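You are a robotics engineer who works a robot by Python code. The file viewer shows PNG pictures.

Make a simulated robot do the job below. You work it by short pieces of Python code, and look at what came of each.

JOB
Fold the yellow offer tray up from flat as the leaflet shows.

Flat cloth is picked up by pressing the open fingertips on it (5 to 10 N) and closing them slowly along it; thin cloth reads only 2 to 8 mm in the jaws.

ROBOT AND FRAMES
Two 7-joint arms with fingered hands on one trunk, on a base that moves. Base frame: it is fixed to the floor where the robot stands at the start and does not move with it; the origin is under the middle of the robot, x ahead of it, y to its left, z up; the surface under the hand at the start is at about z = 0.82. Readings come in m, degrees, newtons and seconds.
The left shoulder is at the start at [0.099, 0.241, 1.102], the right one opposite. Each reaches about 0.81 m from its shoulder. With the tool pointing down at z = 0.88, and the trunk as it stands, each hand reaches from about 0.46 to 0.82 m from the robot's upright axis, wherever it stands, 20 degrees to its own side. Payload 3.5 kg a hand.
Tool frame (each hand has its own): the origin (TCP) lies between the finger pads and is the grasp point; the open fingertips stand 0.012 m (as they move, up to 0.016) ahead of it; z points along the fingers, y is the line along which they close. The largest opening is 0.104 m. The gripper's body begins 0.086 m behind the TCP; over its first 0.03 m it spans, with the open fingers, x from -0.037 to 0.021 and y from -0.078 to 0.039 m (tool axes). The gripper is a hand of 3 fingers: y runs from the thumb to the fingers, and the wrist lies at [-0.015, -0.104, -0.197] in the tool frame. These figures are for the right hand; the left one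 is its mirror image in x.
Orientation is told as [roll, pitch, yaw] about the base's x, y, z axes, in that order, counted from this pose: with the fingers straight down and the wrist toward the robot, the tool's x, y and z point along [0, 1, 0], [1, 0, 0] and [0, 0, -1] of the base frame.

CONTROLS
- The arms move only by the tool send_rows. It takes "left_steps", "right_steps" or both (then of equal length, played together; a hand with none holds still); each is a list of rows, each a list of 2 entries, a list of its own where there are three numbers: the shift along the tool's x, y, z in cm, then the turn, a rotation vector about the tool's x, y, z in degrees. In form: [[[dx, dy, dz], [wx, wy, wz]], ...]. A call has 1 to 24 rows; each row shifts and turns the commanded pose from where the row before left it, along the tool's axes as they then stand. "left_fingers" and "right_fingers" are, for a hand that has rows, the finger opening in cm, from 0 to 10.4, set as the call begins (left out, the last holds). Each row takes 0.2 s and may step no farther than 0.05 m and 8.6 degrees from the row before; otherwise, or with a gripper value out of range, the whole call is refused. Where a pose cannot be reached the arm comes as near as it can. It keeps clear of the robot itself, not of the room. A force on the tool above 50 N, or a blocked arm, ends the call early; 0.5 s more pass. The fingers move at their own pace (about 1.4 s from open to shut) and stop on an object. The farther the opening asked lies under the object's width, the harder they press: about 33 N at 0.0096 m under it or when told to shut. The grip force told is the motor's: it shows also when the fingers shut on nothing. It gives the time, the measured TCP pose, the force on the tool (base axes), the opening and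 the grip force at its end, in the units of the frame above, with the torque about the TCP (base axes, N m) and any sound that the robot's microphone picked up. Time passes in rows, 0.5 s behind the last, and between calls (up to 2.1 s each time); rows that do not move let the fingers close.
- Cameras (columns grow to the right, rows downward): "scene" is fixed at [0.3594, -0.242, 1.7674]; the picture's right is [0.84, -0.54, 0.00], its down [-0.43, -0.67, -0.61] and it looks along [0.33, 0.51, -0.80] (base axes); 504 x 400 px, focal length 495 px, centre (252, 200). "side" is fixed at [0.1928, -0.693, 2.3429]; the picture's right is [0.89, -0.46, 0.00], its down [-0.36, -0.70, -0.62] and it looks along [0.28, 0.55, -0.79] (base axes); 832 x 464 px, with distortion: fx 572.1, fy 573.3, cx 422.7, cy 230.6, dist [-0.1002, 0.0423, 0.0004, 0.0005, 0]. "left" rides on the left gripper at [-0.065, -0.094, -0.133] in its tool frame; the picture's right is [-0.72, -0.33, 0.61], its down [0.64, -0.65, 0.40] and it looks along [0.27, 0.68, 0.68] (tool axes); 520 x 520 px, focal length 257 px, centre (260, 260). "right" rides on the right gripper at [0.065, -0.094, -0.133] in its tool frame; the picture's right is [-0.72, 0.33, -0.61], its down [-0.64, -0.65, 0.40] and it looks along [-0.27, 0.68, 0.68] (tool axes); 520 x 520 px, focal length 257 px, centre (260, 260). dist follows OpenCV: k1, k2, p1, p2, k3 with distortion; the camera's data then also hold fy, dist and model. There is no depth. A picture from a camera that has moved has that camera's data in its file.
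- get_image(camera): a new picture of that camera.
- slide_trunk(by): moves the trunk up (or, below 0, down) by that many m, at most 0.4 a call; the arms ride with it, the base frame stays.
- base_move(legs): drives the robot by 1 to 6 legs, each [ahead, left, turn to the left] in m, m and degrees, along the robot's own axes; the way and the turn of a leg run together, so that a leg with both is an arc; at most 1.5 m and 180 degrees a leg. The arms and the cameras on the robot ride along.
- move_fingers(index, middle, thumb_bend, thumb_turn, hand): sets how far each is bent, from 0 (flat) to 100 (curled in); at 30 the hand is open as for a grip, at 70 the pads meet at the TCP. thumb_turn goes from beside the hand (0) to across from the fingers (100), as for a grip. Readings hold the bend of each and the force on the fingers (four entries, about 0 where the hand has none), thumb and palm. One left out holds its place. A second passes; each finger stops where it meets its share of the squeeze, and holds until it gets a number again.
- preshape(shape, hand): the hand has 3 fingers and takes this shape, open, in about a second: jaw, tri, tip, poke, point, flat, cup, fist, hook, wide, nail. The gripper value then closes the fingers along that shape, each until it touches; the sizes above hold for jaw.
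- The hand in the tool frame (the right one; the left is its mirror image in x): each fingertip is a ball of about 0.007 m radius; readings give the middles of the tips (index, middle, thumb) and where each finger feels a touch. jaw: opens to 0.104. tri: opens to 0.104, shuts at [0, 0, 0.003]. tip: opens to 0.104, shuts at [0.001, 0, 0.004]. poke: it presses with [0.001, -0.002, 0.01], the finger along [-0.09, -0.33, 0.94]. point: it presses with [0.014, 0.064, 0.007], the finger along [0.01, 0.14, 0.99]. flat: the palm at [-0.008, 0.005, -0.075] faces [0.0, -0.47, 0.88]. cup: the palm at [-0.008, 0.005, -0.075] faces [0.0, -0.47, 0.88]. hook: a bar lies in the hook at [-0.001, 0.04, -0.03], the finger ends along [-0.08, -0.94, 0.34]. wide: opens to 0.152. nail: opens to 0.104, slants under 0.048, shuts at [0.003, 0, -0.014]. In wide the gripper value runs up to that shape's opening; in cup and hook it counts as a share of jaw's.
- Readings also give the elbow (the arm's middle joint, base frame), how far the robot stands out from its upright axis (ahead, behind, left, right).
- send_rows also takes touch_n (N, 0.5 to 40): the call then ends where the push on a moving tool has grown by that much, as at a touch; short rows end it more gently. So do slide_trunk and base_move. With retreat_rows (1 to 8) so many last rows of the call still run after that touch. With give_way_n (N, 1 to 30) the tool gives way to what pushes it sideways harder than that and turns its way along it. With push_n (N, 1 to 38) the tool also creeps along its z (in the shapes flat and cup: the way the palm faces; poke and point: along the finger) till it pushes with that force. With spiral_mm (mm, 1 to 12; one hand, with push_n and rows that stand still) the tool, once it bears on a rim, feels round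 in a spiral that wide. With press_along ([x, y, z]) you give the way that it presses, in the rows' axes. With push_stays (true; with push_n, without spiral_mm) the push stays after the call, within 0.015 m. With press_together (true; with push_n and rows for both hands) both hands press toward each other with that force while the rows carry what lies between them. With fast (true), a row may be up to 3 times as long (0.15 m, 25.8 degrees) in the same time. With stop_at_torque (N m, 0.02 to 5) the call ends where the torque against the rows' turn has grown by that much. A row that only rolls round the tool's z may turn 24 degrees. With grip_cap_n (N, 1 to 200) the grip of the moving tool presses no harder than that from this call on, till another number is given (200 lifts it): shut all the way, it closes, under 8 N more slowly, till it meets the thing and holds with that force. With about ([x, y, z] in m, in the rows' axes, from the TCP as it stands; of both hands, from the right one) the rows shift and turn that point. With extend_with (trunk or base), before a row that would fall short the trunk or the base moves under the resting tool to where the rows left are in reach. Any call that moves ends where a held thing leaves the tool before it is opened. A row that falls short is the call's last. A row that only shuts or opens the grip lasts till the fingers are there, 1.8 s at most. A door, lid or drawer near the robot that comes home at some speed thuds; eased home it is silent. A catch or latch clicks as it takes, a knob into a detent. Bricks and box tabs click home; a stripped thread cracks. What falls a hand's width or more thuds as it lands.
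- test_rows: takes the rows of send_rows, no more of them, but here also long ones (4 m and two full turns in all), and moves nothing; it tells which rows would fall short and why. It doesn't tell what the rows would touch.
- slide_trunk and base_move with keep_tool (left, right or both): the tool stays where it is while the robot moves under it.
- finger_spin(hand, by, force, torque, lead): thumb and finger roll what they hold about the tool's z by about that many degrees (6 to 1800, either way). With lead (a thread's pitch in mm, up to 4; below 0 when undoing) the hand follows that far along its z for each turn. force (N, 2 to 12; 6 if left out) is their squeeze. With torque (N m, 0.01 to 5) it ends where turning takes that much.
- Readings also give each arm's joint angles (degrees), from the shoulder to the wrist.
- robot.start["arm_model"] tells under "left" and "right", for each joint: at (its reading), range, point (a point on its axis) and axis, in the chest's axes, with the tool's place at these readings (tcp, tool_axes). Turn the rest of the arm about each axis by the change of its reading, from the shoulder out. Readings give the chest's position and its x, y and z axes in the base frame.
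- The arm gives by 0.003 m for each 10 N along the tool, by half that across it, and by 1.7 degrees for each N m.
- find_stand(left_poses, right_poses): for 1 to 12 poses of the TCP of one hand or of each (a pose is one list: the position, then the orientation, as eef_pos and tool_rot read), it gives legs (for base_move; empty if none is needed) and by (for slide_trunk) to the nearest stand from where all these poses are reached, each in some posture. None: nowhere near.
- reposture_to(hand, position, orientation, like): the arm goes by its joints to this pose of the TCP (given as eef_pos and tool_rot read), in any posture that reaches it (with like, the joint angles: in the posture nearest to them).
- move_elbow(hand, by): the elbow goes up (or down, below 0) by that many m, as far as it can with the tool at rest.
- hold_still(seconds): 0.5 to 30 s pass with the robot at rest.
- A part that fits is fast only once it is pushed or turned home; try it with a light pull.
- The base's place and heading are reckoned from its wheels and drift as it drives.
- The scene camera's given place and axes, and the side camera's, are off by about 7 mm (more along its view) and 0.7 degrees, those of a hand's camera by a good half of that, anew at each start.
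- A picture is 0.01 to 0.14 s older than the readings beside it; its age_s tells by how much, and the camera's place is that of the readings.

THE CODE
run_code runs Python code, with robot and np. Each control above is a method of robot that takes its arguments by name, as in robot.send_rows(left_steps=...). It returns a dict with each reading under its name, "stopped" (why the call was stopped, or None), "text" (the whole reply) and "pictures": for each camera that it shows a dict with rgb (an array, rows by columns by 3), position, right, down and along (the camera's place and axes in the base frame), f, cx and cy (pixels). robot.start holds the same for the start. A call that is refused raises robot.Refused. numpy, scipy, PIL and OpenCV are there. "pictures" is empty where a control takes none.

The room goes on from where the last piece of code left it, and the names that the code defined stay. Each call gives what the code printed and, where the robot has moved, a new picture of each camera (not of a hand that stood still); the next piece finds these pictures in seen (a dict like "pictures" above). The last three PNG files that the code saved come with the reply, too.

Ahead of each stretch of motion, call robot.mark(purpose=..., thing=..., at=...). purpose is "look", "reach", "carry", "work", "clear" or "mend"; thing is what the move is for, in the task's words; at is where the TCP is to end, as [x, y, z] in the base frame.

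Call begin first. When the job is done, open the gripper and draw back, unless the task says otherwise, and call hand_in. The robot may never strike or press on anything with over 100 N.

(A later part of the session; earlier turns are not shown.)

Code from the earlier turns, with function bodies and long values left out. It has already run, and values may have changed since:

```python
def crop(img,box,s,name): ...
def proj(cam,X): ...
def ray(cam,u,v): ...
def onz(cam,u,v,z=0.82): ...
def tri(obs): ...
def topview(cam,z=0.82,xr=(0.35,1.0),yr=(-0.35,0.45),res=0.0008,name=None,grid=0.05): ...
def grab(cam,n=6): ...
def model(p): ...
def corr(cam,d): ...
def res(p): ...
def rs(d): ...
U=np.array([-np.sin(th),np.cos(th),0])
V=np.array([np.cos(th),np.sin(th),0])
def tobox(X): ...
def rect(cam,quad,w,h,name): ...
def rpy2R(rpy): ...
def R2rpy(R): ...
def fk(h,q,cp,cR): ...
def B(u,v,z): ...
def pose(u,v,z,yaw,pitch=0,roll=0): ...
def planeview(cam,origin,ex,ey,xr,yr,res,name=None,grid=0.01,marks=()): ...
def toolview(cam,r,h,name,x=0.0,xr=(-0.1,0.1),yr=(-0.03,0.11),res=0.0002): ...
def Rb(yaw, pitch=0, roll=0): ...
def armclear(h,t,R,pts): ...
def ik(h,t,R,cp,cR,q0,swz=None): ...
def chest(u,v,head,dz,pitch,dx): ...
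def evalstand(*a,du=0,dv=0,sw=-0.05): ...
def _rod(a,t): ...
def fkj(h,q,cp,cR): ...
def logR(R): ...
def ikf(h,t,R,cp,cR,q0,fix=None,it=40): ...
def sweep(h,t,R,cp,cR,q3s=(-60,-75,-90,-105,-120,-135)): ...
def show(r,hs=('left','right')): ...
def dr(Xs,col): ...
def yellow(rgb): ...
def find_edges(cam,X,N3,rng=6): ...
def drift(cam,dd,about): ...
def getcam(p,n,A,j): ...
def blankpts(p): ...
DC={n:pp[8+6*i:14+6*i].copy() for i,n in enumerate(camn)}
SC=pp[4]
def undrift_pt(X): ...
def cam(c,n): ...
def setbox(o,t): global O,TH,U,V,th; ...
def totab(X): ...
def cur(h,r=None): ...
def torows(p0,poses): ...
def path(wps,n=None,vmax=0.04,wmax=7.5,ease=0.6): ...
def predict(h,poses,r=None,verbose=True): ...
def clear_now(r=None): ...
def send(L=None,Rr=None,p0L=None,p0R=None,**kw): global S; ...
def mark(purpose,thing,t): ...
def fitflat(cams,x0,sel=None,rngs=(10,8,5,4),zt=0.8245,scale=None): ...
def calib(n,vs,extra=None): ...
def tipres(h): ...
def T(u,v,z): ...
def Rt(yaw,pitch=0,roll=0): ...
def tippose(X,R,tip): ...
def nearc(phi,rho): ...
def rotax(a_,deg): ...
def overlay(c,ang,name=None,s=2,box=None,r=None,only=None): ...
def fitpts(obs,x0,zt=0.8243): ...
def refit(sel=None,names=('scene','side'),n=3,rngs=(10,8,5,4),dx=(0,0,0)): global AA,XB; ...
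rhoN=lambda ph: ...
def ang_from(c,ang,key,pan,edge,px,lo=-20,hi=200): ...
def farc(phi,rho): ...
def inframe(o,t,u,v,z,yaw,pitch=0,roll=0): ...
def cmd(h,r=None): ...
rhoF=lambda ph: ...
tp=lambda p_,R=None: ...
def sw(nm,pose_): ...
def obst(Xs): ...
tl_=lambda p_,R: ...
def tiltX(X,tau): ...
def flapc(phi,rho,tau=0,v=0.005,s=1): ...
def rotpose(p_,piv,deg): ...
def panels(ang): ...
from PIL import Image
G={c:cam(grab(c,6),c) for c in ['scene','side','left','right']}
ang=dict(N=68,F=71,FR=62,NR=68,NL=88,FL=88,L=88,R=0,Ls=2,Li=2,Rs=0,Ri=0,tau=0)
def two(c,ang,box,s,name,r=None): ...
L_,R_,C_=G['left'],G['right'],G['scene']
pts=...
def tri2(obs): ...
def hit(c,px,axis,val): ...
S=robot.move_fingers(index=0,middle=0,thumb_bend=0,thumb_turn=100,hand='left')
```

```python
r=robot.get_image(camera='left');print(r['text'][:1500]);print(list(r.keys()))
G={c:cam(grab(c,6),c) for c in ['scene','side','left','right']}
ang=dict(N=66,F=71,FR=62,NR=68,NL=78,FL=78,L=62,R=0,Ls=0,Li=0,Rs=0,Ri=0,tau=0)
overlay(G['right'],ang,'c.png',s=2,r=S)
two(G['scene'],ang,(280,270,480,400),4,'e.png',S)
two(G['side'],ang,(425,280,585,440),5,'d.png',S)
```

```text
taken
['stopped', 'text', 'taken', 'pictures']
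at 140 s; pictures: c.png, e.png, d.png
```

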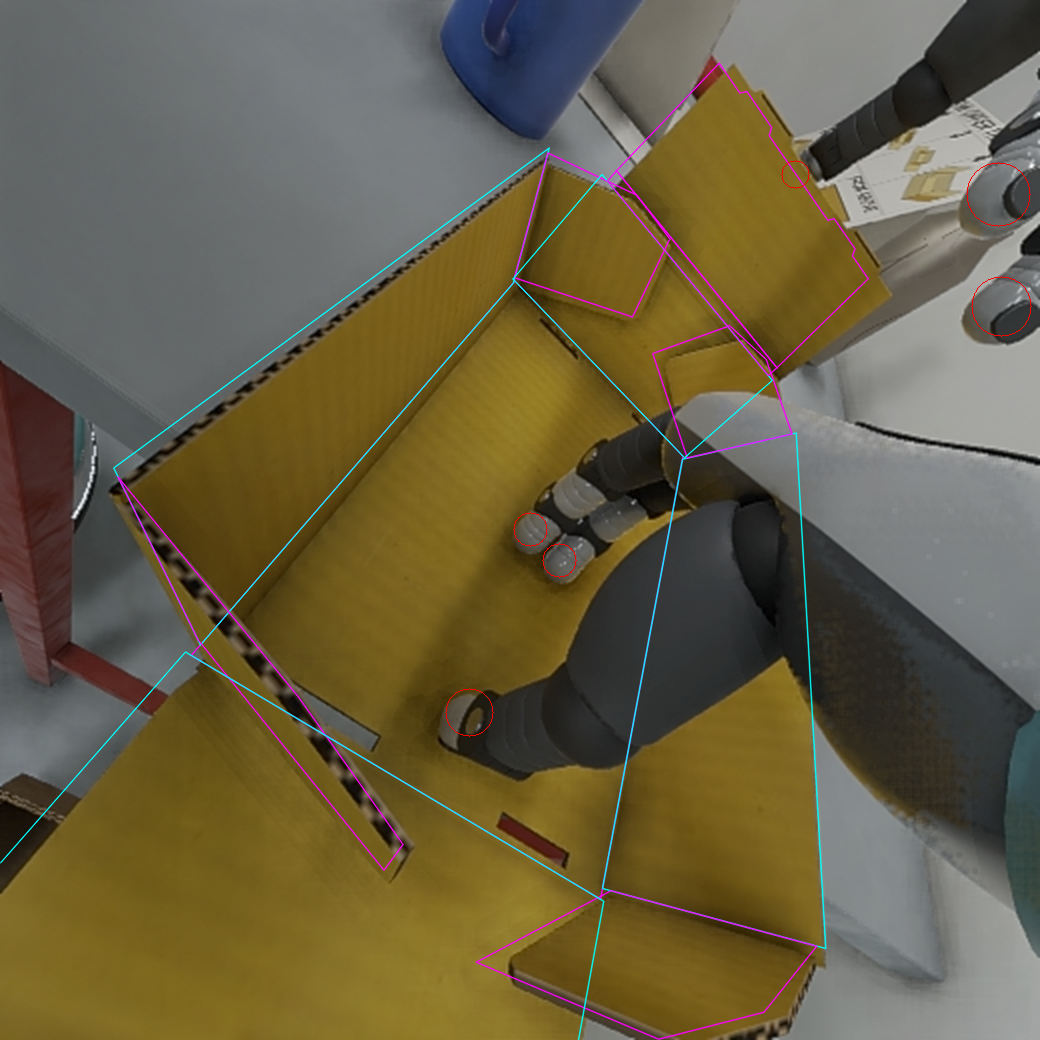

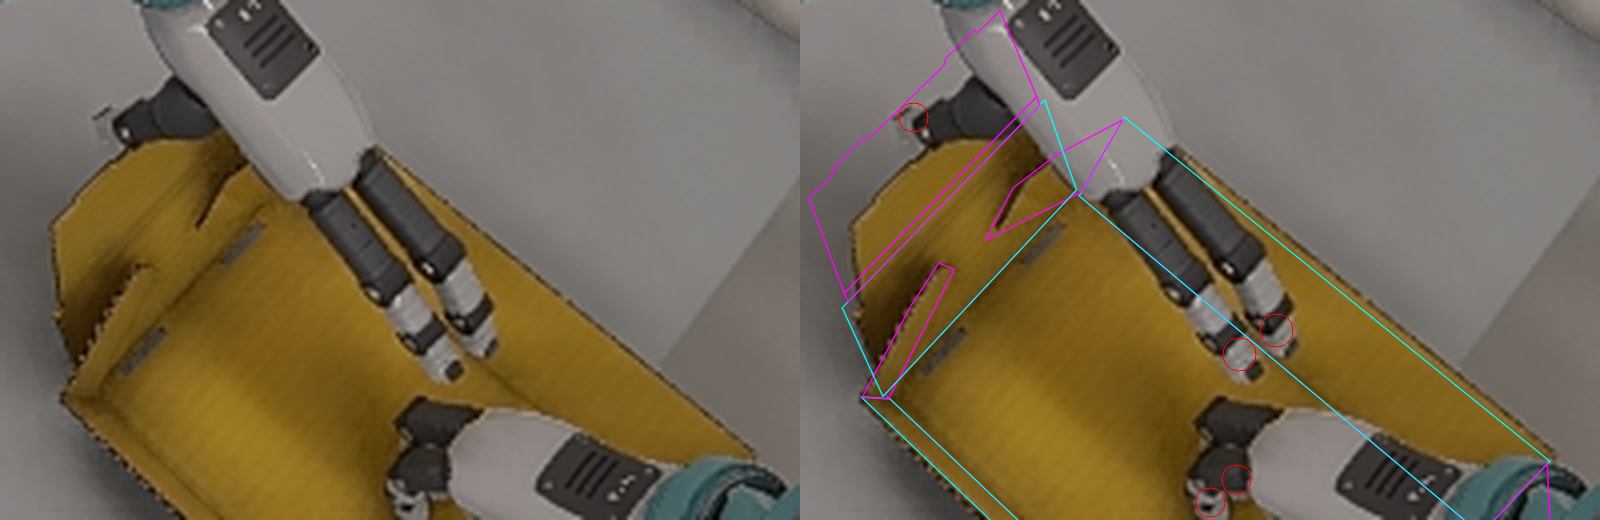

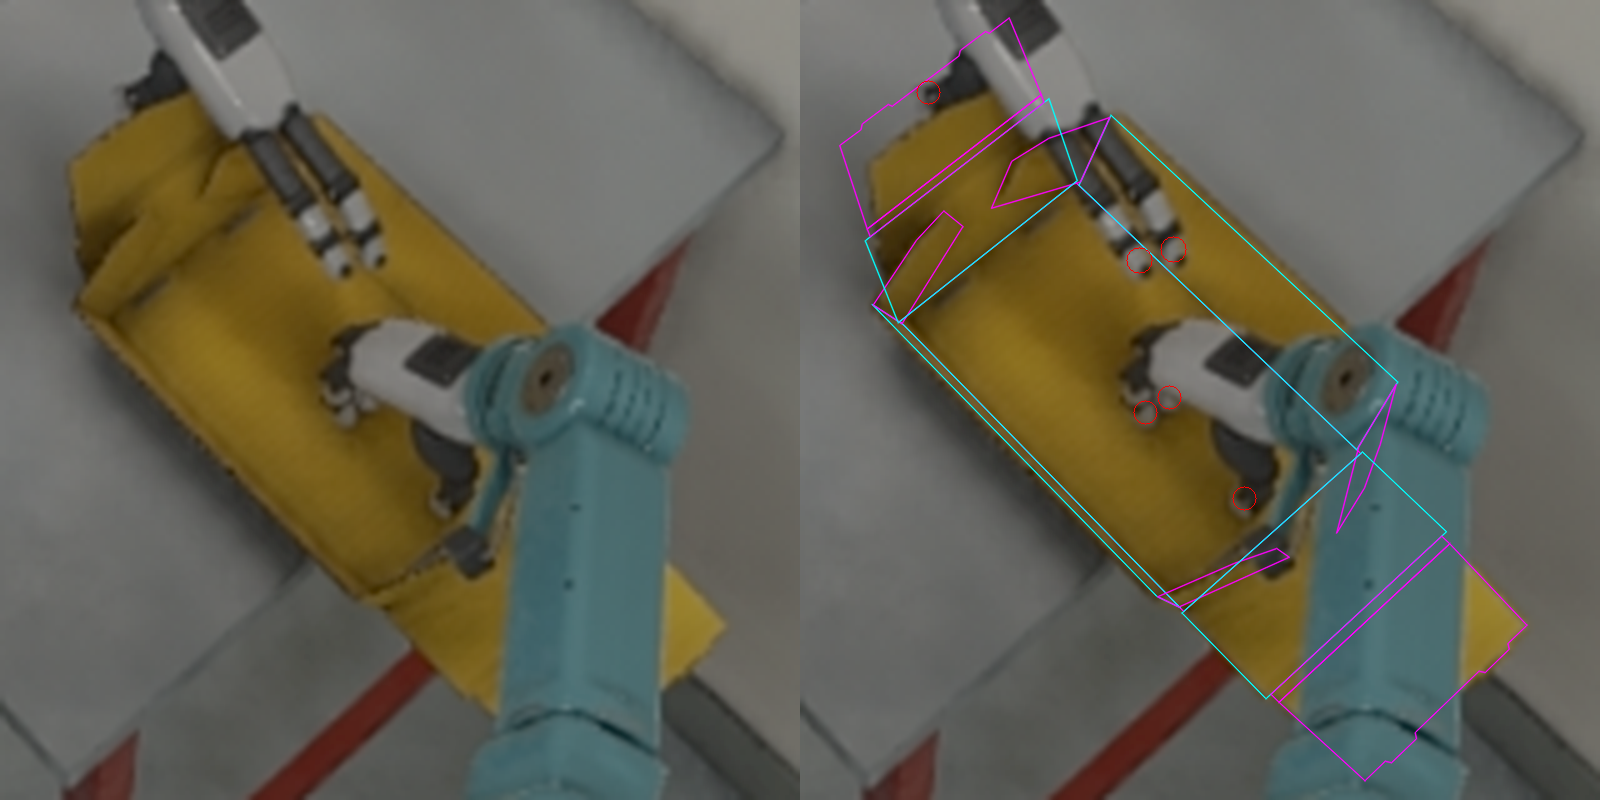

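```python
p0=cur('left');THF=np.array([-0.006,-0.085,-0.013])
pe=tippose(B(0.026,-0.110,0.074),Rb(0,6),THF)
wps=[p0,(B(0.096,0.002,0.142),Rb(-82,10)),(B(0.085,-0.008,0.135),Rb(-45,8)),(B(0.050,-0.02,0.105),Rb(-12,6)),pe]
P=path(wps,vmax=0.035,wmax=7.8)
o=predict('left',P);print(tobox(pe[0]),len(P))
tr=robot.test_rows(left_steps=torows(p0,P));print(tr['text'][:400])
for t_,R_ in P: print(tobox(t_+R_@THF),tobox(t_+R_@np.array([-0.011,0.1,-0.02])))
```

```text
left rows 15 min clear -0.003 flask at 13 max ik err 0.1029 end q [ 107.    6. -147.  109.  164.   60.   -3.] elbow [ 0.148  -0.2219  0.4193]
[ 0.032  -0.0241  0.07  ] 15
every row is in reach
left fingertips at the last pose, as now bent (base frame): [[0.75, -0.086, 0.923], [0.748, -0.064, 0.914], [0.581, -0.122, 0.894]]
[ 0.1792 -0.0088  0.1327] [-0.0017 -0.0018  0.1719]
[ 0.1803 -0.016   0.14  ] [0.0004 0.0044 0.1791]
[ 0.1781 -0.0243  0.1403] [0.0005 0.0116 0.1785]
[ 0.1743 -0.0339  0.1402] [0.001  0.0198 0.1774]
[ 0.1681 -0.0446  0.1397] [0.002  0.0289 0.1757]
[ 0.1593 -0.0561  0.1386] [0.0039 0.0385 0.1733]
[ 0.148  -0.0675  0.137 ] [0.007  0.0479 0.1704]
[ 0.1345 -0.0781  0.1349] [0.0112 0.0563 0.1668]
[ 0.1176 -0.0875  0.1308] [0.0139 0.063  0.1612]
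[ 0.0991 -0.0951  0.125 ] [0.0157 0.0678 0.1539]
[ 0.0811 -0.1007  0.118 ] [0.0171 0.0709 0.1456]
[ 0.0651 -0.1046  0.1106] [0.0186 0.0727 0.1371]
[ 0.0511 -0.1072  0.1009] [0.02   0.0735 0.1272]
[ 0.0381 -0.1089  0.0876] [0.0207 0.0736 0.1139]
[ 0.026 -0.11   0.074] [0.021  0.0733 0.1003]
at 140 s; pictures: scene, side
```

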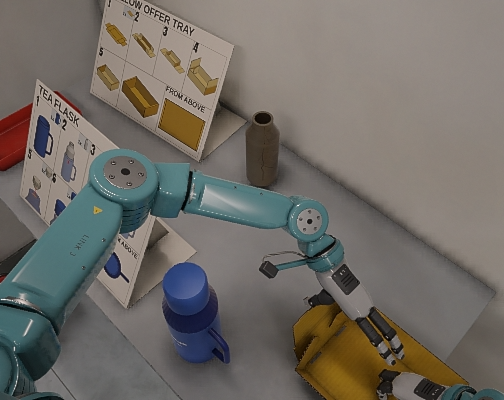

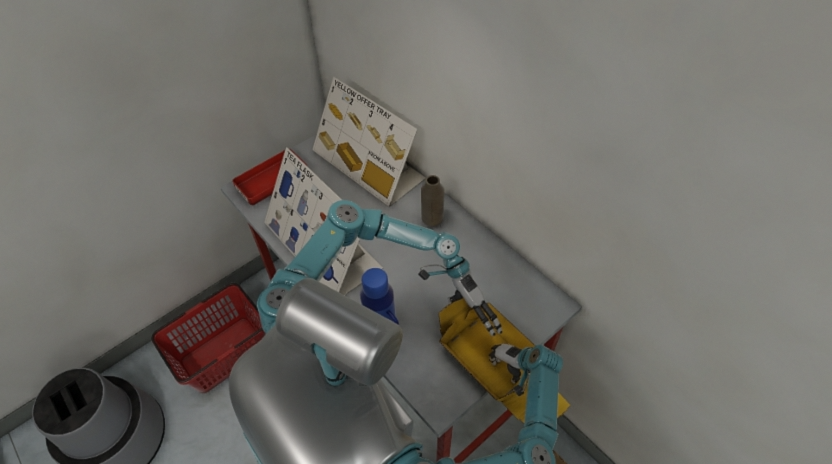

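```python
for k in o: print(round(k[0],3),k[1],round(k[2],4),np.round(k[3]),totab(k[4]))
cp=np.array(S['chest position']);cR=np.array(S['chest axes']).T
print([ (j['range']) for j in robot.start['arm_model']['left']['joints']] if 'joints' in robot.start['arm_model']['left'] else robot.start['arm_model']['left'])
for i in (4,8,11,14):
    print(i)
    for s_ in sweep('left',P[i][0],P[i][1],cp,cR,q3s=(-45,-60,-75,-90,-105,-120)): print('  ',s_)
```

```text
0.066 flask 0.0 [  91.   38. -107.   83.  134.  -39.  -66.] [ 0.2262 -0.2542  0.4052]
0.062 flask 0.0001 [  94.   39. -110.   88.  132.  -35.  -60.] [ 0.2344 -0.2582  0.4162]
0.062 flask 0.0001 [  97.   40. -114.   91.  129.  -28.  -52.] [ 0.2377 -0.2598  0.4267]
0.064 flask 0.0 [ 101.   39. -121.   95.  125.  -20.  -41.] [ 0.2364 -0.2592  0.4444]
0.069 flask 0.0001 [ 110.   35. -133.  100.  121.   -9.  -26.] [ 0.2215 -0.2541  0.4774]
0.061 flask 0.0001 [ 118.   27. -147.  104.  151.    5.  -42.] [ 0.1852 -0.2469  0.5188]
0.05 flask 0.0117 [ 117.   27. -147.  107.  164.   11.  -50.] [ 0.1858 -0.2458  0.5145]
0.036 flask 0.027 [ 116.   27. -147.  109.  164.   18.  -46.] [ 0.1876 -0.2442  0.5064]
0.024 flask 0.042 [ 113.   27. -147.  110.  164.   26.  -42.] [ 0.1861 -0.241   0.4963]
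0.016 flask 0.0561 [ 111.   26. -147.  112.  164.   33.  -38.] [ 0.1819 -0.2369  0.4845]
0.014 flask 0.069 [ 108.   25. -147.  112.  164.   40.  -34.] [ 0.1762 -0.2328  0.472 ]
0.01 flask 0.0803 [ 106.   24. -147.  113.  164.   45.  -31.] [ 0.1703 -0.2293  0.4599]
0.002 flask 0.0892 [ 103.   23. -147.  112.  164.   50.  -29.] [ 0.1636 -0.2263  0.4468]
-0.003 flask 0.0963 [ 100.   21. -147.  111.  164.   53.  -26.] [ 0.1555 -0.2236  0.432 ]
-0.003 flask 0.1029 [ 107.    6. -147.  109.  164.   60.   -3.] [ 0.148  -0.2219  0.4193]
{'at': [98.95, 47.74, -46.78, 134.21, 77.25, -115.17, 73.39], 'range': [[-66.0, 170.0], [-23.0, 147.0], [-147.0, 147.0], [2.0, 144.0], [-164.0, 164.0], [-115.0, 115.0], [-172.0, 172.0]], 'point': [[0.02, 0.1735, 0.0], [0.02, 0.2405, 0.0], [0.0801, 0.3075, 0.0095], [0.2326, 0.4497, 0.0534], [0.2408, 0.3778, 0.1128], [0.2109, 0.2136, 0.2022], [0.2529, 0.2136, 0.1667]], 'axis': [[0.0, -1.0, 0.0], [-0.1556, 0.0, 0.9878], [-0.6643, -0.7401, -0.1046], [0.614, -0.4605, -0.641], [0.1577, 0.8673, -0.4721], [-0.6187, -0.2858, -0.7318], [-0.7636, -0.0001, 0.6457]], 'slides': [False, False, False, False, False, False, False], 'tcp': [0.3564, 0.1985, 0.033], 'tool_axes': [[0.0, 1.0, 0.0], [0.9752, 0.0, 0.2213], [0.2213, 0.0001, -0.9752]]}
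4
   (-0.014, 'flask', array([ 48,  34, -45, 100,  68, -63, -19]), array([ 0.4 , -0.25,  0.25]))
   (0.01, 'flask', array([ 58,  40, -60, 100,  74, -53, -15]), array([ 0.42, -0.24,  0.29]))
   (0.03, 'flask', array([ 68,  44, -75, 100,  80, -44, -13]), array([ 0.44, -0.22,  0.33]))
   (0.047, 'flask', array([ 79,  45, -90, 100,  85, -35, -11]), array([ 0.44, -0.21,  0.37]))
   (0.058, 'flask', array([  90,   44, -105,  100,   91,  -27,  -10]), array([ 0.44, -0.2 ,  0.4 ]))
   (0.069, 'flask', array([ 101,   40, -120,  100,  100,  -18,  -12]), array([ 0.42, -0.19,  0.44]))
8
   (-0.039, 'flask', array([ 40,  27, -45, 113,  29, -73,  24]), array([ 0.37, -0.27,  0.22]))
   (-0.018, 'flask', array([ 51,  35, -60, 113,  33, -66,  36]), array([ 0.4 , -0.24,  0.26]))
   (0.011, 'flask', array([ 63,  39, -75, 113,  35, -60,  46]), array([ 0.42, -0.22,  0.3 ]))
   (0.031, 'flask', array([ 75,  40, -90, 113,  36, -54,  56]), array([ 0.42, -0.21,  0.35]))
   (0.046, 'flask', array([  88,   39, -105,  113,   35,  -48,   67]), array([ 0.41, -0.19,  0.39]))
   (0.06, 'flask', array([ 100,   35, -120,  113,   32,  -42,   80]), array([ 0.4 , -0.18,  0.44]))
11
   (-0.003, 'flask', array([ 33,  14, -45, 111,   5, -86,  38]), array([ 0.3 , -0.29,  0.18]))
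   (-0.035, 'flask', array([ 45,  23, -60, 111,  13, -83,  54]), array([ 0.34, -0.25,  0.22]))
   (-0.023, 'flask', array([ 58,  28, -75, 111,  19, -80,  67]), array([ 0.36, -0.21,  0.27]))
   (0.012, 'flask', array([ 71,  29, -90, 111,  24, -75,  79]), array([ 0.37, -0.19,  0.32]))
   (0.042, 'flask', array([  84,   28, -105,  111,   28,  -70,   90]), array([ 0.36, -0.17,  0.37]))
   (0.071, 'flask', array([  97,   23, -120,  111,   31,  -63,  103]), array([ 0.34, -0.16,  0.43]))
14
   (0.039, 'flask', array([ 27,   4, -45, 104, -13, -87,  46]), array([ 0.25, -0.31,  0.16]))
   (-0.011, 'flask', array([ 39,  13, -60, 104,  -2, -89,  62]), array([ 0.29, -0.26,  0.19]))
   (-0.04, 'flask', array([ 52,  18, -75, 104,   8, -88,  77]), array([ 0.32, -0.22,  0.24]))
   (-0.016, 'flask', array([ 65,  20, -90, 104,  17, -85,  90]), array([ 0.32, -0.19,  0.28]))
   (0.022, 'flask', array([  78,   18, -105,  104,   25,  -81,  102]), array([ 0.31, -0.16,  0.34]))
   (0.067, 'flask', array([  91,   13, -120,  104,   32,  -74,  115]), array([ 0.29, -0.15,  0.39]))
at 140 s; pictures: none, as the robot has not moved
```

```python
FGF=np.array([-0.003,0.102,-0.018])
res=[]
for pm in (0,-8,-15,-22):
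  for rl in (0,-10,10):
    wps=[p0,(B(0.100,0.002,0.146),Rb(-85,3)),(B(0.095,-0.005,0.150),Rb(-55,pm,rl)),(B(0.060,-0.02,0.122),Rb(-20,pm*0.5,rl*0.5)),pe]
    P=path(wps,vmax=0.035,wmax=7.8)
    o=predict('left',P,verbose=False)
    print(pm,rl,len(P),'clear %.3f'%min(k[0] for k in o),'err %.4f'%max(k[2] for k in o),'minq6',round(min(abs(k[3][5]) for k in o)),'max dq',round(max(np.abs(o[i+1][3]-o[i][3]).max() for i in range(len(o)-1))),np.round(o[-1][3]),'q3 min',round(min(k[3][2] for k in o)))
```

```text
0 0 16 clear 0.070 err 0.0002 minq6 7 max dq 37 [  92.   13. -121.  104.   33.  -73.  116.] q3 min -147
0 -10 16 clear 0.071 err 0.0001 minq6 6 max dq 61 [  92.   12. -122.  104.   33.  -73.  117.] q3 min -147
0 10 16 clear 0.057 err 0.0002 minq6 10 max dq 47 [  88.   15. -117.  104.   31.  -75.  112.] q3 min -143
-8 0 16 clear 0.071 err 0.0001 minq6 15 max dq 32 [ 100.    7. -131.  104.   37.  -67.  125.] q3 min -147
-8 -10 16 clear 0.071 err 0.0002 minq6 12 max dq 39 [  99.    7. -131.  104.   37.  -67.  125.] q3 min -147
-8 10 16 clear 0.071 err 0.0002 minq6 12 max dq 33 [  99.    8. -130.  104.   37.  -68.  124.] q3 min -147
-15 0 17 clear 0.071 err 0.0002 minq6 20 max dq 29 [ 105.    2. -138.  104.   40.  -62.  132.] q3 min -147
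-15 -10 17 clear 0.071 err 0.0002 minq6 17 max dq 36 [ 104.    3. -136.  104.   39.  -63.  130.] q3 min -147
-15 10 17 clear 0.071 err 0.0002 minq6 20 max dq 20 [ 105.    1. -138.  104.   40.  -62.  132.] q3 min -147
-22 0 18 clear 0.071 err 0.0002 minq6 24 max dq 24 [ 108.   -1. -141.  104.   41.  -59.  136.] q3 min -147
-22 -10 18 clear 0.071 err 0.0002 minq6 21 max dq 32 [ 106.    0. -140.  104.   41.  -61.  134.] q3 min -147
-22 10 18 clear 0.071 err 0.0001 minq6 27 max dq 18 [ 109.   -2. -142.  104.   42.  -58.  137.] q3 min -147
at 140 s; pictures: none, as the robot has not moved
```

```python
pe1=tippose(B(0.034,-0.110,0.100),Rb(-3,3),THF)
wps=[p0,(B(0.100,0.002,0.146),Rb(-85,3)),(B(0.095,-0.005,0.152),Rb(-55,-17,8)),(B(0.062,-0.018,0.125),Rb(-20,-8,4)),pe1]
P=path(wps,vmax=0.035,wmax=7.8);o=predict('left',P)
for t_,R_ in P[::2]: print(tobox(t_+R_@THF),tobox(t_+R_@FGF))
tr=robot.test_rows(left_steps=torows(p0,P));print(tr['text'][:100])
if 'every row' in tr['text'] and min(k[0] for k in o)>0.04 and max(k[2] for k in o)<0.002:
    mark('reach','long walls of the yellow offer tray',P[-1][0])
    send(L=P);show(S);clear_now();print(S['left_fingertips'])
```

```text
left rows 17 min clear 0.071 flask at 0 max ik err 0.0002 end q [ 111.    3. -139.  106.   44.  -55.  128.] elbow [ 0.0584 -0.2196  0.4931]
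[ 0.1816 -0.0063  0.1385] [-0.0032  0.0038  0.166 ]
[ 0.1833 -0.017   0.1596] [-0.0013  0.0128  0.1664]
[ 0.1761 -0.0322  0.1723] [-0.0007  0.0271  0.157 ]
[ 0.1613 -0.0498  0.1847] [0.0045 0.0437 0.1439]
[ 0.14   -0.07    0.1814] [0.0129 0.0611 0.1408]
[ 0.1085 -0.0882  0.1635] [0.0179 0.073  0.1352]
[ 0.0785 -0.0998  0.1445] [0.0234 0.0782 0.1281]
[ 0.0547 -0.1065  0.1211] [0.0258 0.0784 0.1225]
[ 0.034 -0.11   0.1  ] [0.0272 0.0764 0.1148]
every row is in reach
left fingertips at the last pose, as now bent (base frame): [[0.751, -0.087, 0
t 143.8 stopped: None | sound: []
left tcp [ 0.0354 -0.0229  0.0916] rot [0.1, -3.2, 10.1] F(uvz) [ 0.4 -0.8 -0.6] w 0.1597 bend [0.0, 0.0, 6.0, 85.0] ff [0.0, 0.0, 0.0, 0.1, 0.0, 0.1]
   tips [[0.0192, 0.0713, 0.1206], [0.0409, 0.082, 0.1168], [0.0226, -0.1021, 0.0943]] q [98.4, 13.3, -123.7, 105.7, 39.2, -67.3, 113.9]
right tcp [-0.0562 -0.0001  0.013 ] rot [-0.4, 1.2, 101.0] F(uvz) [1.5 1.  9.6] w 0.0592 bend [47.0, 47.0, 48.0, 100.0] ff [3.3, 5.5, 0.1, 0.1, 0.0, 0.0]
   tips [[-0.0187, -0.0047, 0.0084], [-0.02, 0.012, 0.0083], [-0.0938, -0.0011, 0.0117]] q [59.0, 18.6, -67.9, 62.6, 86.5, -60.8, -60.7]
chest [0.2232, -0.2118, 1.2568] [0.978, 0.1886, -0.0893] robot [0.191, -0.2177, 11.0] out [0.597, 0.24, 0.351, 0.387] trunk [-0.352, 0.402]
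left clear {'flask': 0.092} elbow [ 0.1099 -0.2129  0.4367]
right clear {} elbow [-0.4876 -0.2976  0.2657]
[[-0.0113, 0.0963, -0.0237], [0.0109, 0.1057, -0.0193], [-0.0167, -0.0782, -0.0071]]
at 144 s; pictures: scene, left, side
```

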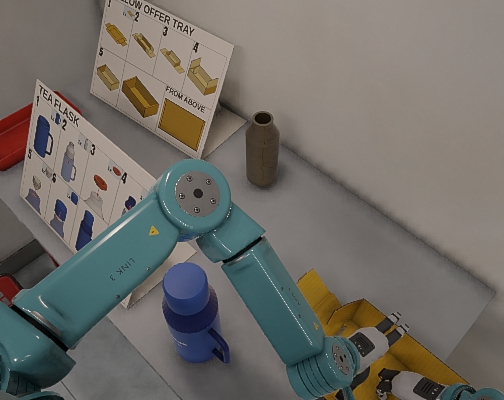

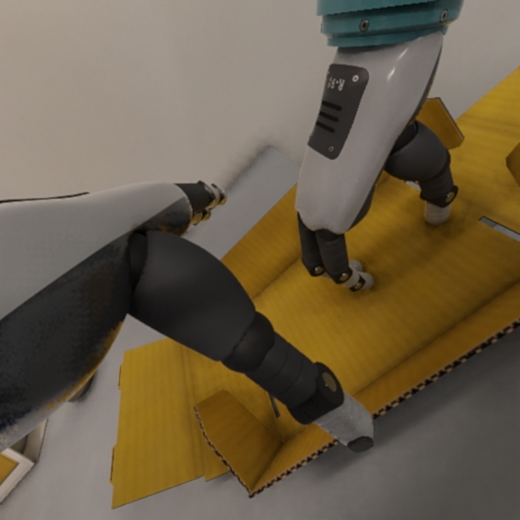

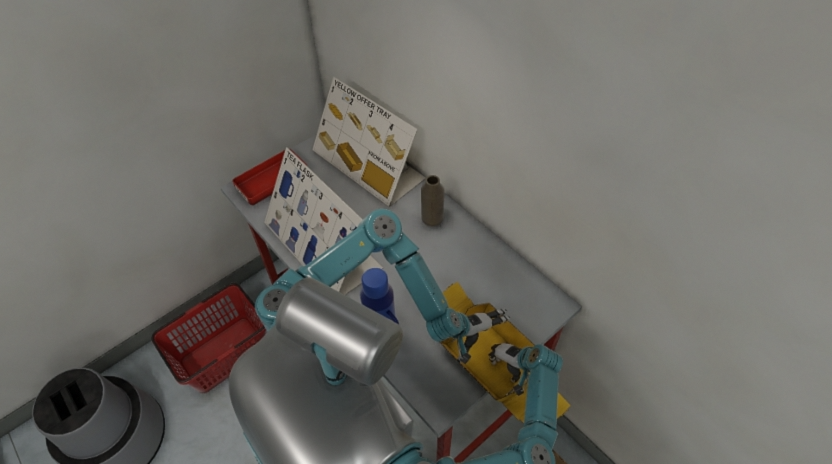

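```python
G={c:cam(grab(c,6),c) for c in ['scene','side','left','right']}
ang=dict(N=66,F=71,FR=62,NR=68,NL=68,FL=70,L=46,R=0,Ls=0,Li=0,Rs=0,Ri=0,tau=0)
overlay(G['left'],ang,'c.png',s=3,r=S,box=(90,90,520,520))
overlay(G['left'],None,'d.png',s=3,box=(90,90,520,520))
overlay(G['right'],ang,'e.png',s=2,r=S)
```

```text
at 144 s; pictures: c.png, d.png, e.png
```

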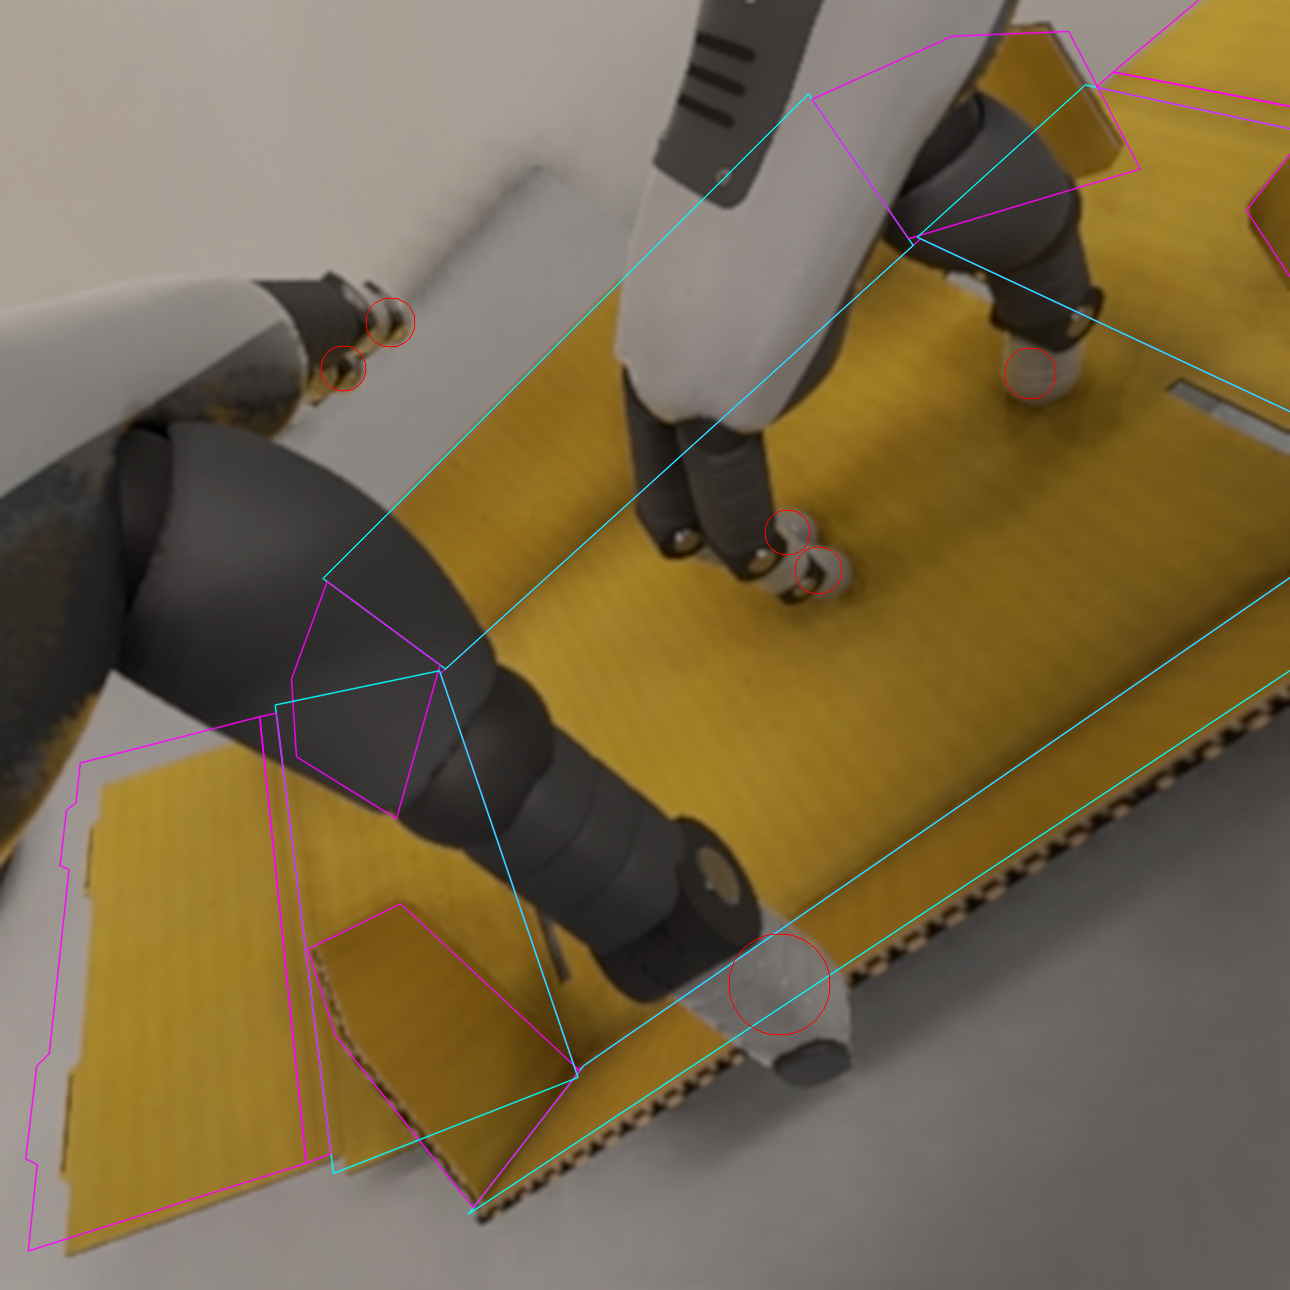

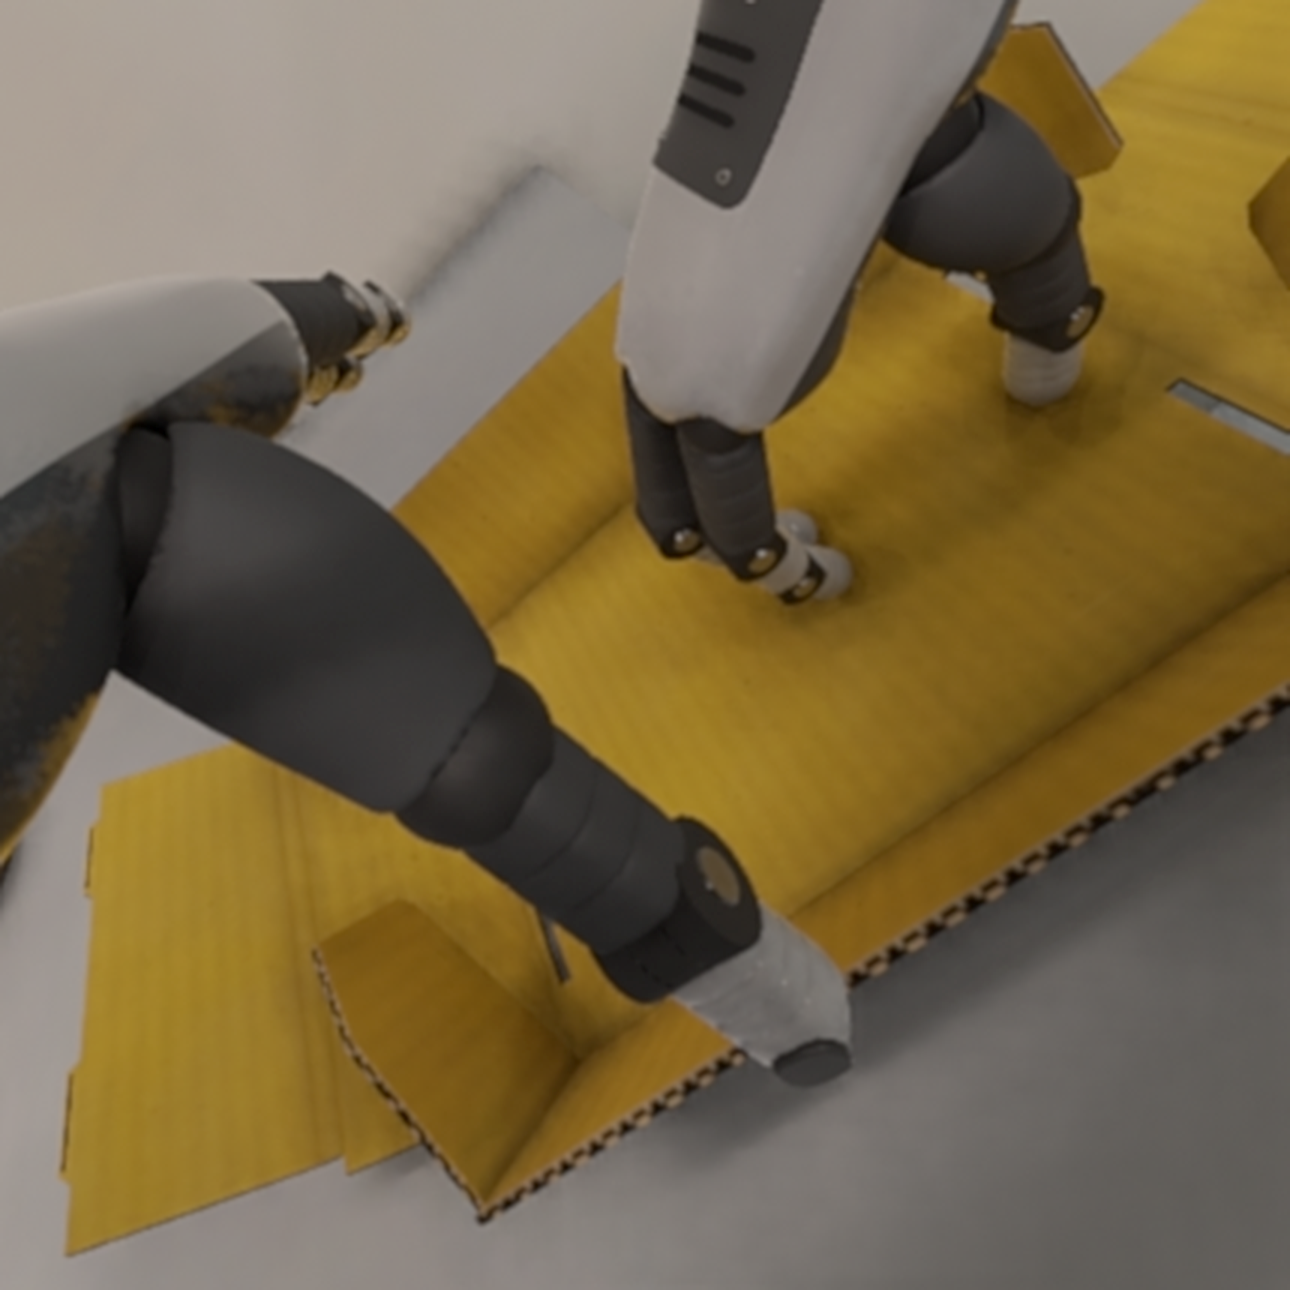

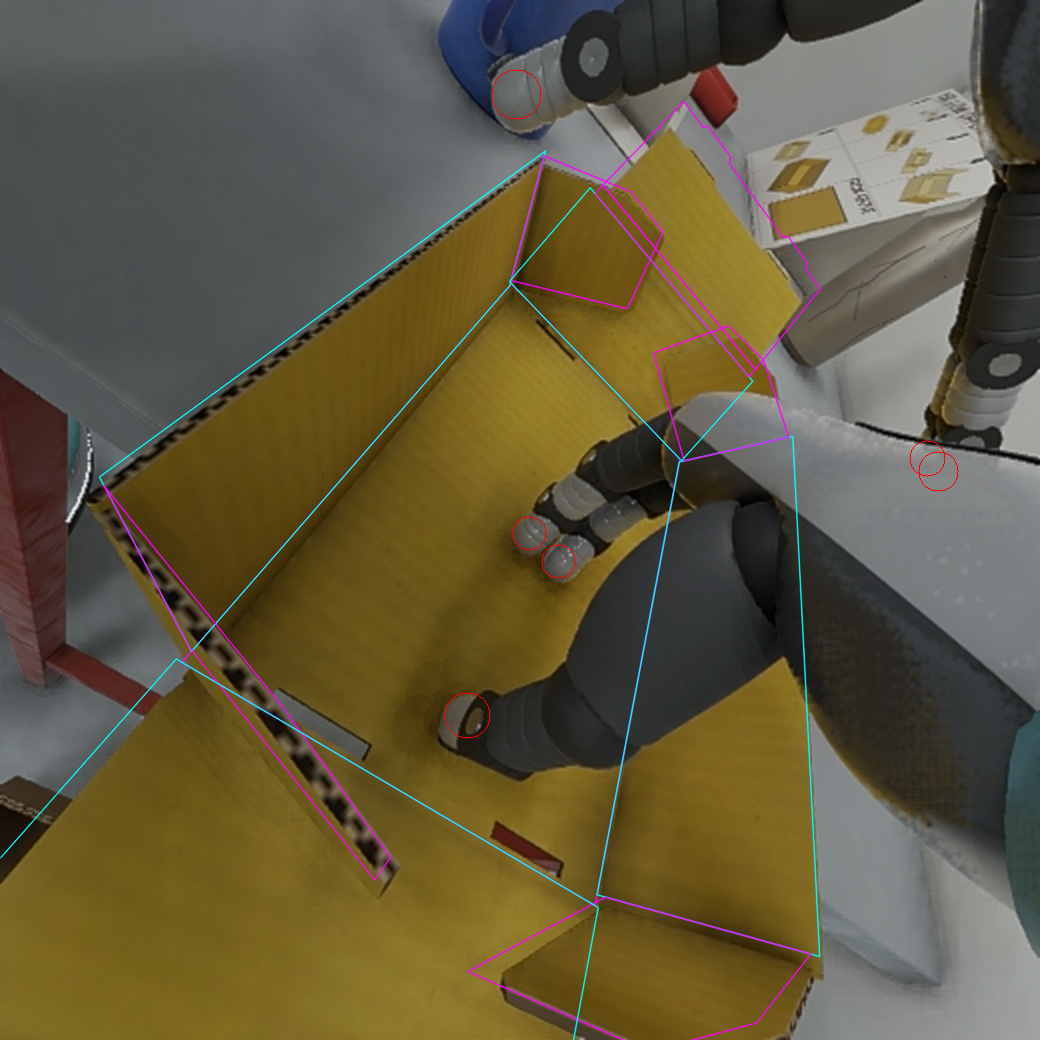

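```python
def plane(c,a,b):
    n=np.cross(ray(c,*a),ray(c,*b));n/=np.linalg.norm(n);return n,n@c['position']
def lineat(pls,u):
    A=[p[0] for p in pls]+[U];b=[p[1] for p in pls]+[U@B(u,0,0)]
    return tobox(np.linalg.lstsq(np.array(A),np.array(b),rcond=None)[0])
L_,R_=G['left'],G['right'];f3=lambda x,y:(90+x/3,90+y/3);f2=lambda x,y:(x/2,y/2)
pn=[plane(L_,f3(483,1224),f3(1290,712)),plane(R_,f2(93,490),f2(541,158))]
pf=[plane(L_,f3(388,514),f3(620,283)),plane(R_,f2(793,670),f2(824,975))]
for u in(-0.1,0.03,0.1): print(lineat(pn,u),lineat(pf,u))
for z in (0.054,0.057,0.06): print(z,hit(L_,f3(850,990),2,z),hit(L_,f3(388,514),2,z),hit(L_,f3(620,283),2,z))
print('near crease',hit(L_,f3(800,912),2,0.0023),hit(L_,f3(1290,568),2,0.0023),'far crease',hit(L_,f3(490,632),2,0.0023),hit(L_,f3(630,505),2,0.0023))
print('slots R cam',[hit(R_,f2(*p),2,0.0023) for p in [(281,688),(371,746),(498,822),(563,864)]])
print('slots L cam',[hit(L_,f3(*p),2,0.0023) for p in [(1178,380),(1168,393),(566,982)]])
print('right flap R cam',hit(R_,f2(186,674),2,0.0023),hit(R_,f2(0,880),2,0.0023))
```

```text
[-0.1    -0.0993  0.0481] [-0.1     0.0894  0.063 ]
[ 0.03   -0.0986  0.0499] [0.03   0.1342 0.0325]
[ 0.1    -0.0981  0.0509] [0.1    0.1583 0.016 ]
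0.054 [ 0.0258 -0.0992  0.054 ] [0.0832 0.1028 0.054 ] [-0.037   0.1026  0.054 ]
0.057 [ 0.025  -0.0998  0.057 ] [0.0813 0.0984 0.057 ] [-0.0367  0.0982  0.057 ]
0.06 [ 0.0241 -0.1003  0.06  ] [0.0793 0.094  0.06  ] [-0.0363  0.0939  0.06  ]
near crease [ 0.0408 -0.0709  0.0023] [-0.0889 -0.0702  0.0023] far crease [0.0894 0.0698 0.0023] [0.0145 0.07   0.0023]
slots R cam [array([-0.1113, -0.0489,  0.0023]), array([-0.112 , -0.0199,  0.0023]), array([-0.1116,  0.027 ,  0.0023]), array([-0.1122,  0.0551,  0.0023])]
slots L cam [array([-0.1131, -0.023 ,  0.0023]), array([-0.1093, -0.024 ,  0.0023]), array([ 0.111 , -0.052 ,  0.0023])]
right flap R cam [-0.1194 -0.0689  0.0023] [-0.1623 -0.0704  0.0023]
at 144 s; pictures: none, as the robot has not moved
```

```python
p0=cur('left');TH_=np.array([-0.0167,-0.0782,-0.0071]);MF=np.array([0.0109,0.1057,-0.0193]);IF=np.array([-0.0113,0.0963,-0.0237])
uu=0.020
def pit_for(zth,zm,yaw,roll):
    ps=np.arange(-15,15,0.05);e=[abs((Rb(yaw,p,roll)@(MF-TH_))[2]-(zm-zth)) for p in ps];return ps[int(np.argmin(e))]
pf_=pit_for(0.0602,0.0605,-4,-7);print(pf_)
P=[]
for (v_,z_,p_,r_) in [(-0.106,0.088,3,-1),(-0.112,0.074,3.5,-3),(-0.1145,0.058,4,-5),(-0.113,0.048,4.5,-7),(-0.106,0.050,4,-7),(-0.098,0.0545,3.5,-7),(-0.090,0.058,3,-7),(-0.0845,0.0598,2,-7),(-0.0825,0.0602,0.5,-7),(-0.0822,0.0602,pf_+1.2,-7),(-0.0822,0.0602,pf_,-7)]:
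    P.append(tippose(B(uu,v_,z_),Rb(-4,p_,r_),TH_))
for t_,R_2 in P: print(tobox(t_+R_2@TH_),tobox(t_+R_2@MF),tobox(t_+R_2@IF))
o=predict('left',P)
if min(k[0] for k in o)>0.03:
    mark('work','long walls of the yellow offer tray',P[-1][0])
    send(L=P);show(S);clear_now();print(S['left_fingertips'],S['left_touch'])
    G={c:cam(grab(c,4),c) for c in ['scene','side','left','right']}
    overlay(G['left'],None,'c.png',s=2,r=S);overlay(G['right'],None,'d.png',s=2,r=S)
```

```text
-2.6499999999998245
[ 0.02  -0.106  0.088] [0.035  0.0785 0.1093] [0.0136 0.0674 0.1136]
[ 0.02  -0.112  0.074] [0.0354 0.0724 0.0959] [0.0142 0.0612 0.1009]
[ 0.02   -0.1145  0.058 ] [0.0357 0.0698 0.0806] [0.0147 0.0585 0.0862]
[ 0.02  -0.113  0.048] [0.0361 0.0712 0.0711] [0.0153 0.0598 0.0775]
[ 0.02  -0.106  0.05 ] [0.0361 0.0784 0.0716] [0.0153 0.0671 0.078 ]
[ 0.02   -0.098   0.0545] [0.036  0.0866 0.0745] [0.0153 0.0753 0.0809]
[ 0.02  -0.09   0.058] [0.036  0.0948 0.0764] [0.0153 0.0835 0.0829]
[ 0.02   -0.0845  0.0598] [0.036  0.1006 0.075 ] [0.0152 0.0894 0.0817]
[ 0.02   -0.0825  0.0602] [0.036  0.1029 0.0705] [0.0152 0.0919 0.0775]
[ 0.02   -0.0822  0.0602] [0.036  0.1034 0.0643] [0.0152 0.0927 0.0716]
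[ 0.02   -0.0822  0.0602] [0.036  0.1035 0.0604] [0.0152 0.0929 0.0679]
left rows 11 min clear 0.044 flask at 3 max ik err 0.0002 end q [  94.   15. -125.   95.   41.  -51.  110.] elbow [ 0.1153 -0.2158  0.4086]
t 146.4 stopped: None | sound: []
left tcp [ 0.0292 -0.0057  0.0482] rot [-7.2, 3.0, 9.0] F(uvz) [-1.8 -3.5  4.5] w 0.1609 bend [0.0, 0.0, 10.0, 93.0] ff [0.1, 0.7, 0.1, 0.0, 4.7, 0.0]
   tips [[0.0142, 0.091, 0.0681], [0.0354, 0.1019, 0.0607], [0.0236, -0.0843, 0.0624]] q [93.0, 15.1, -123.9, 95.0, 41.1, -51.7, 109.4]
right tcp [-0.0576 -0.0008  0.0141] rot [-0.5, 1.3, 101.0] F(uvz) [2.4 0.7 9.1] w 0.0597 bend [47.0, 47.0, 48.0, 100.0] ff [3.3, 5.4, 0.0, 0.1, 0.1, 0.0]
   tips [[-0.0201, -0.0055, 0.0094], [-0.0214, 0.0113, 0.0094], [-0.0952, -0.0018, 0.0129]] q [59.0, 18.6, -67.9, 62.6, 86.4, -60.7, -60.7]
chest [0.2227, -0.2123, 1.2567] [0.978, 0.1886, -0.0889] robot [0.191, -0.2177, 11.0] out [0.617, 0.24, 0.366, 0.388] trunk [-0.352, 0.402]
left clear {'flask': 0.063} elbow [ 0.1176 -0.2158  0.4088]
right clear {} elbow [-0.4876 -0.2976  0.2657]
[[-0.0113, 0.0963, -0.0237], [0.0113, 0.1061, -0.0196], [-0.0123, -0.0787, -0.0086]] [None, [0.012, 0.1035, -0.0142], [-0.0119, -0.0723, -0.0073]]
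at 147 s; pictures: scene, left, side, c.png, d.png
```

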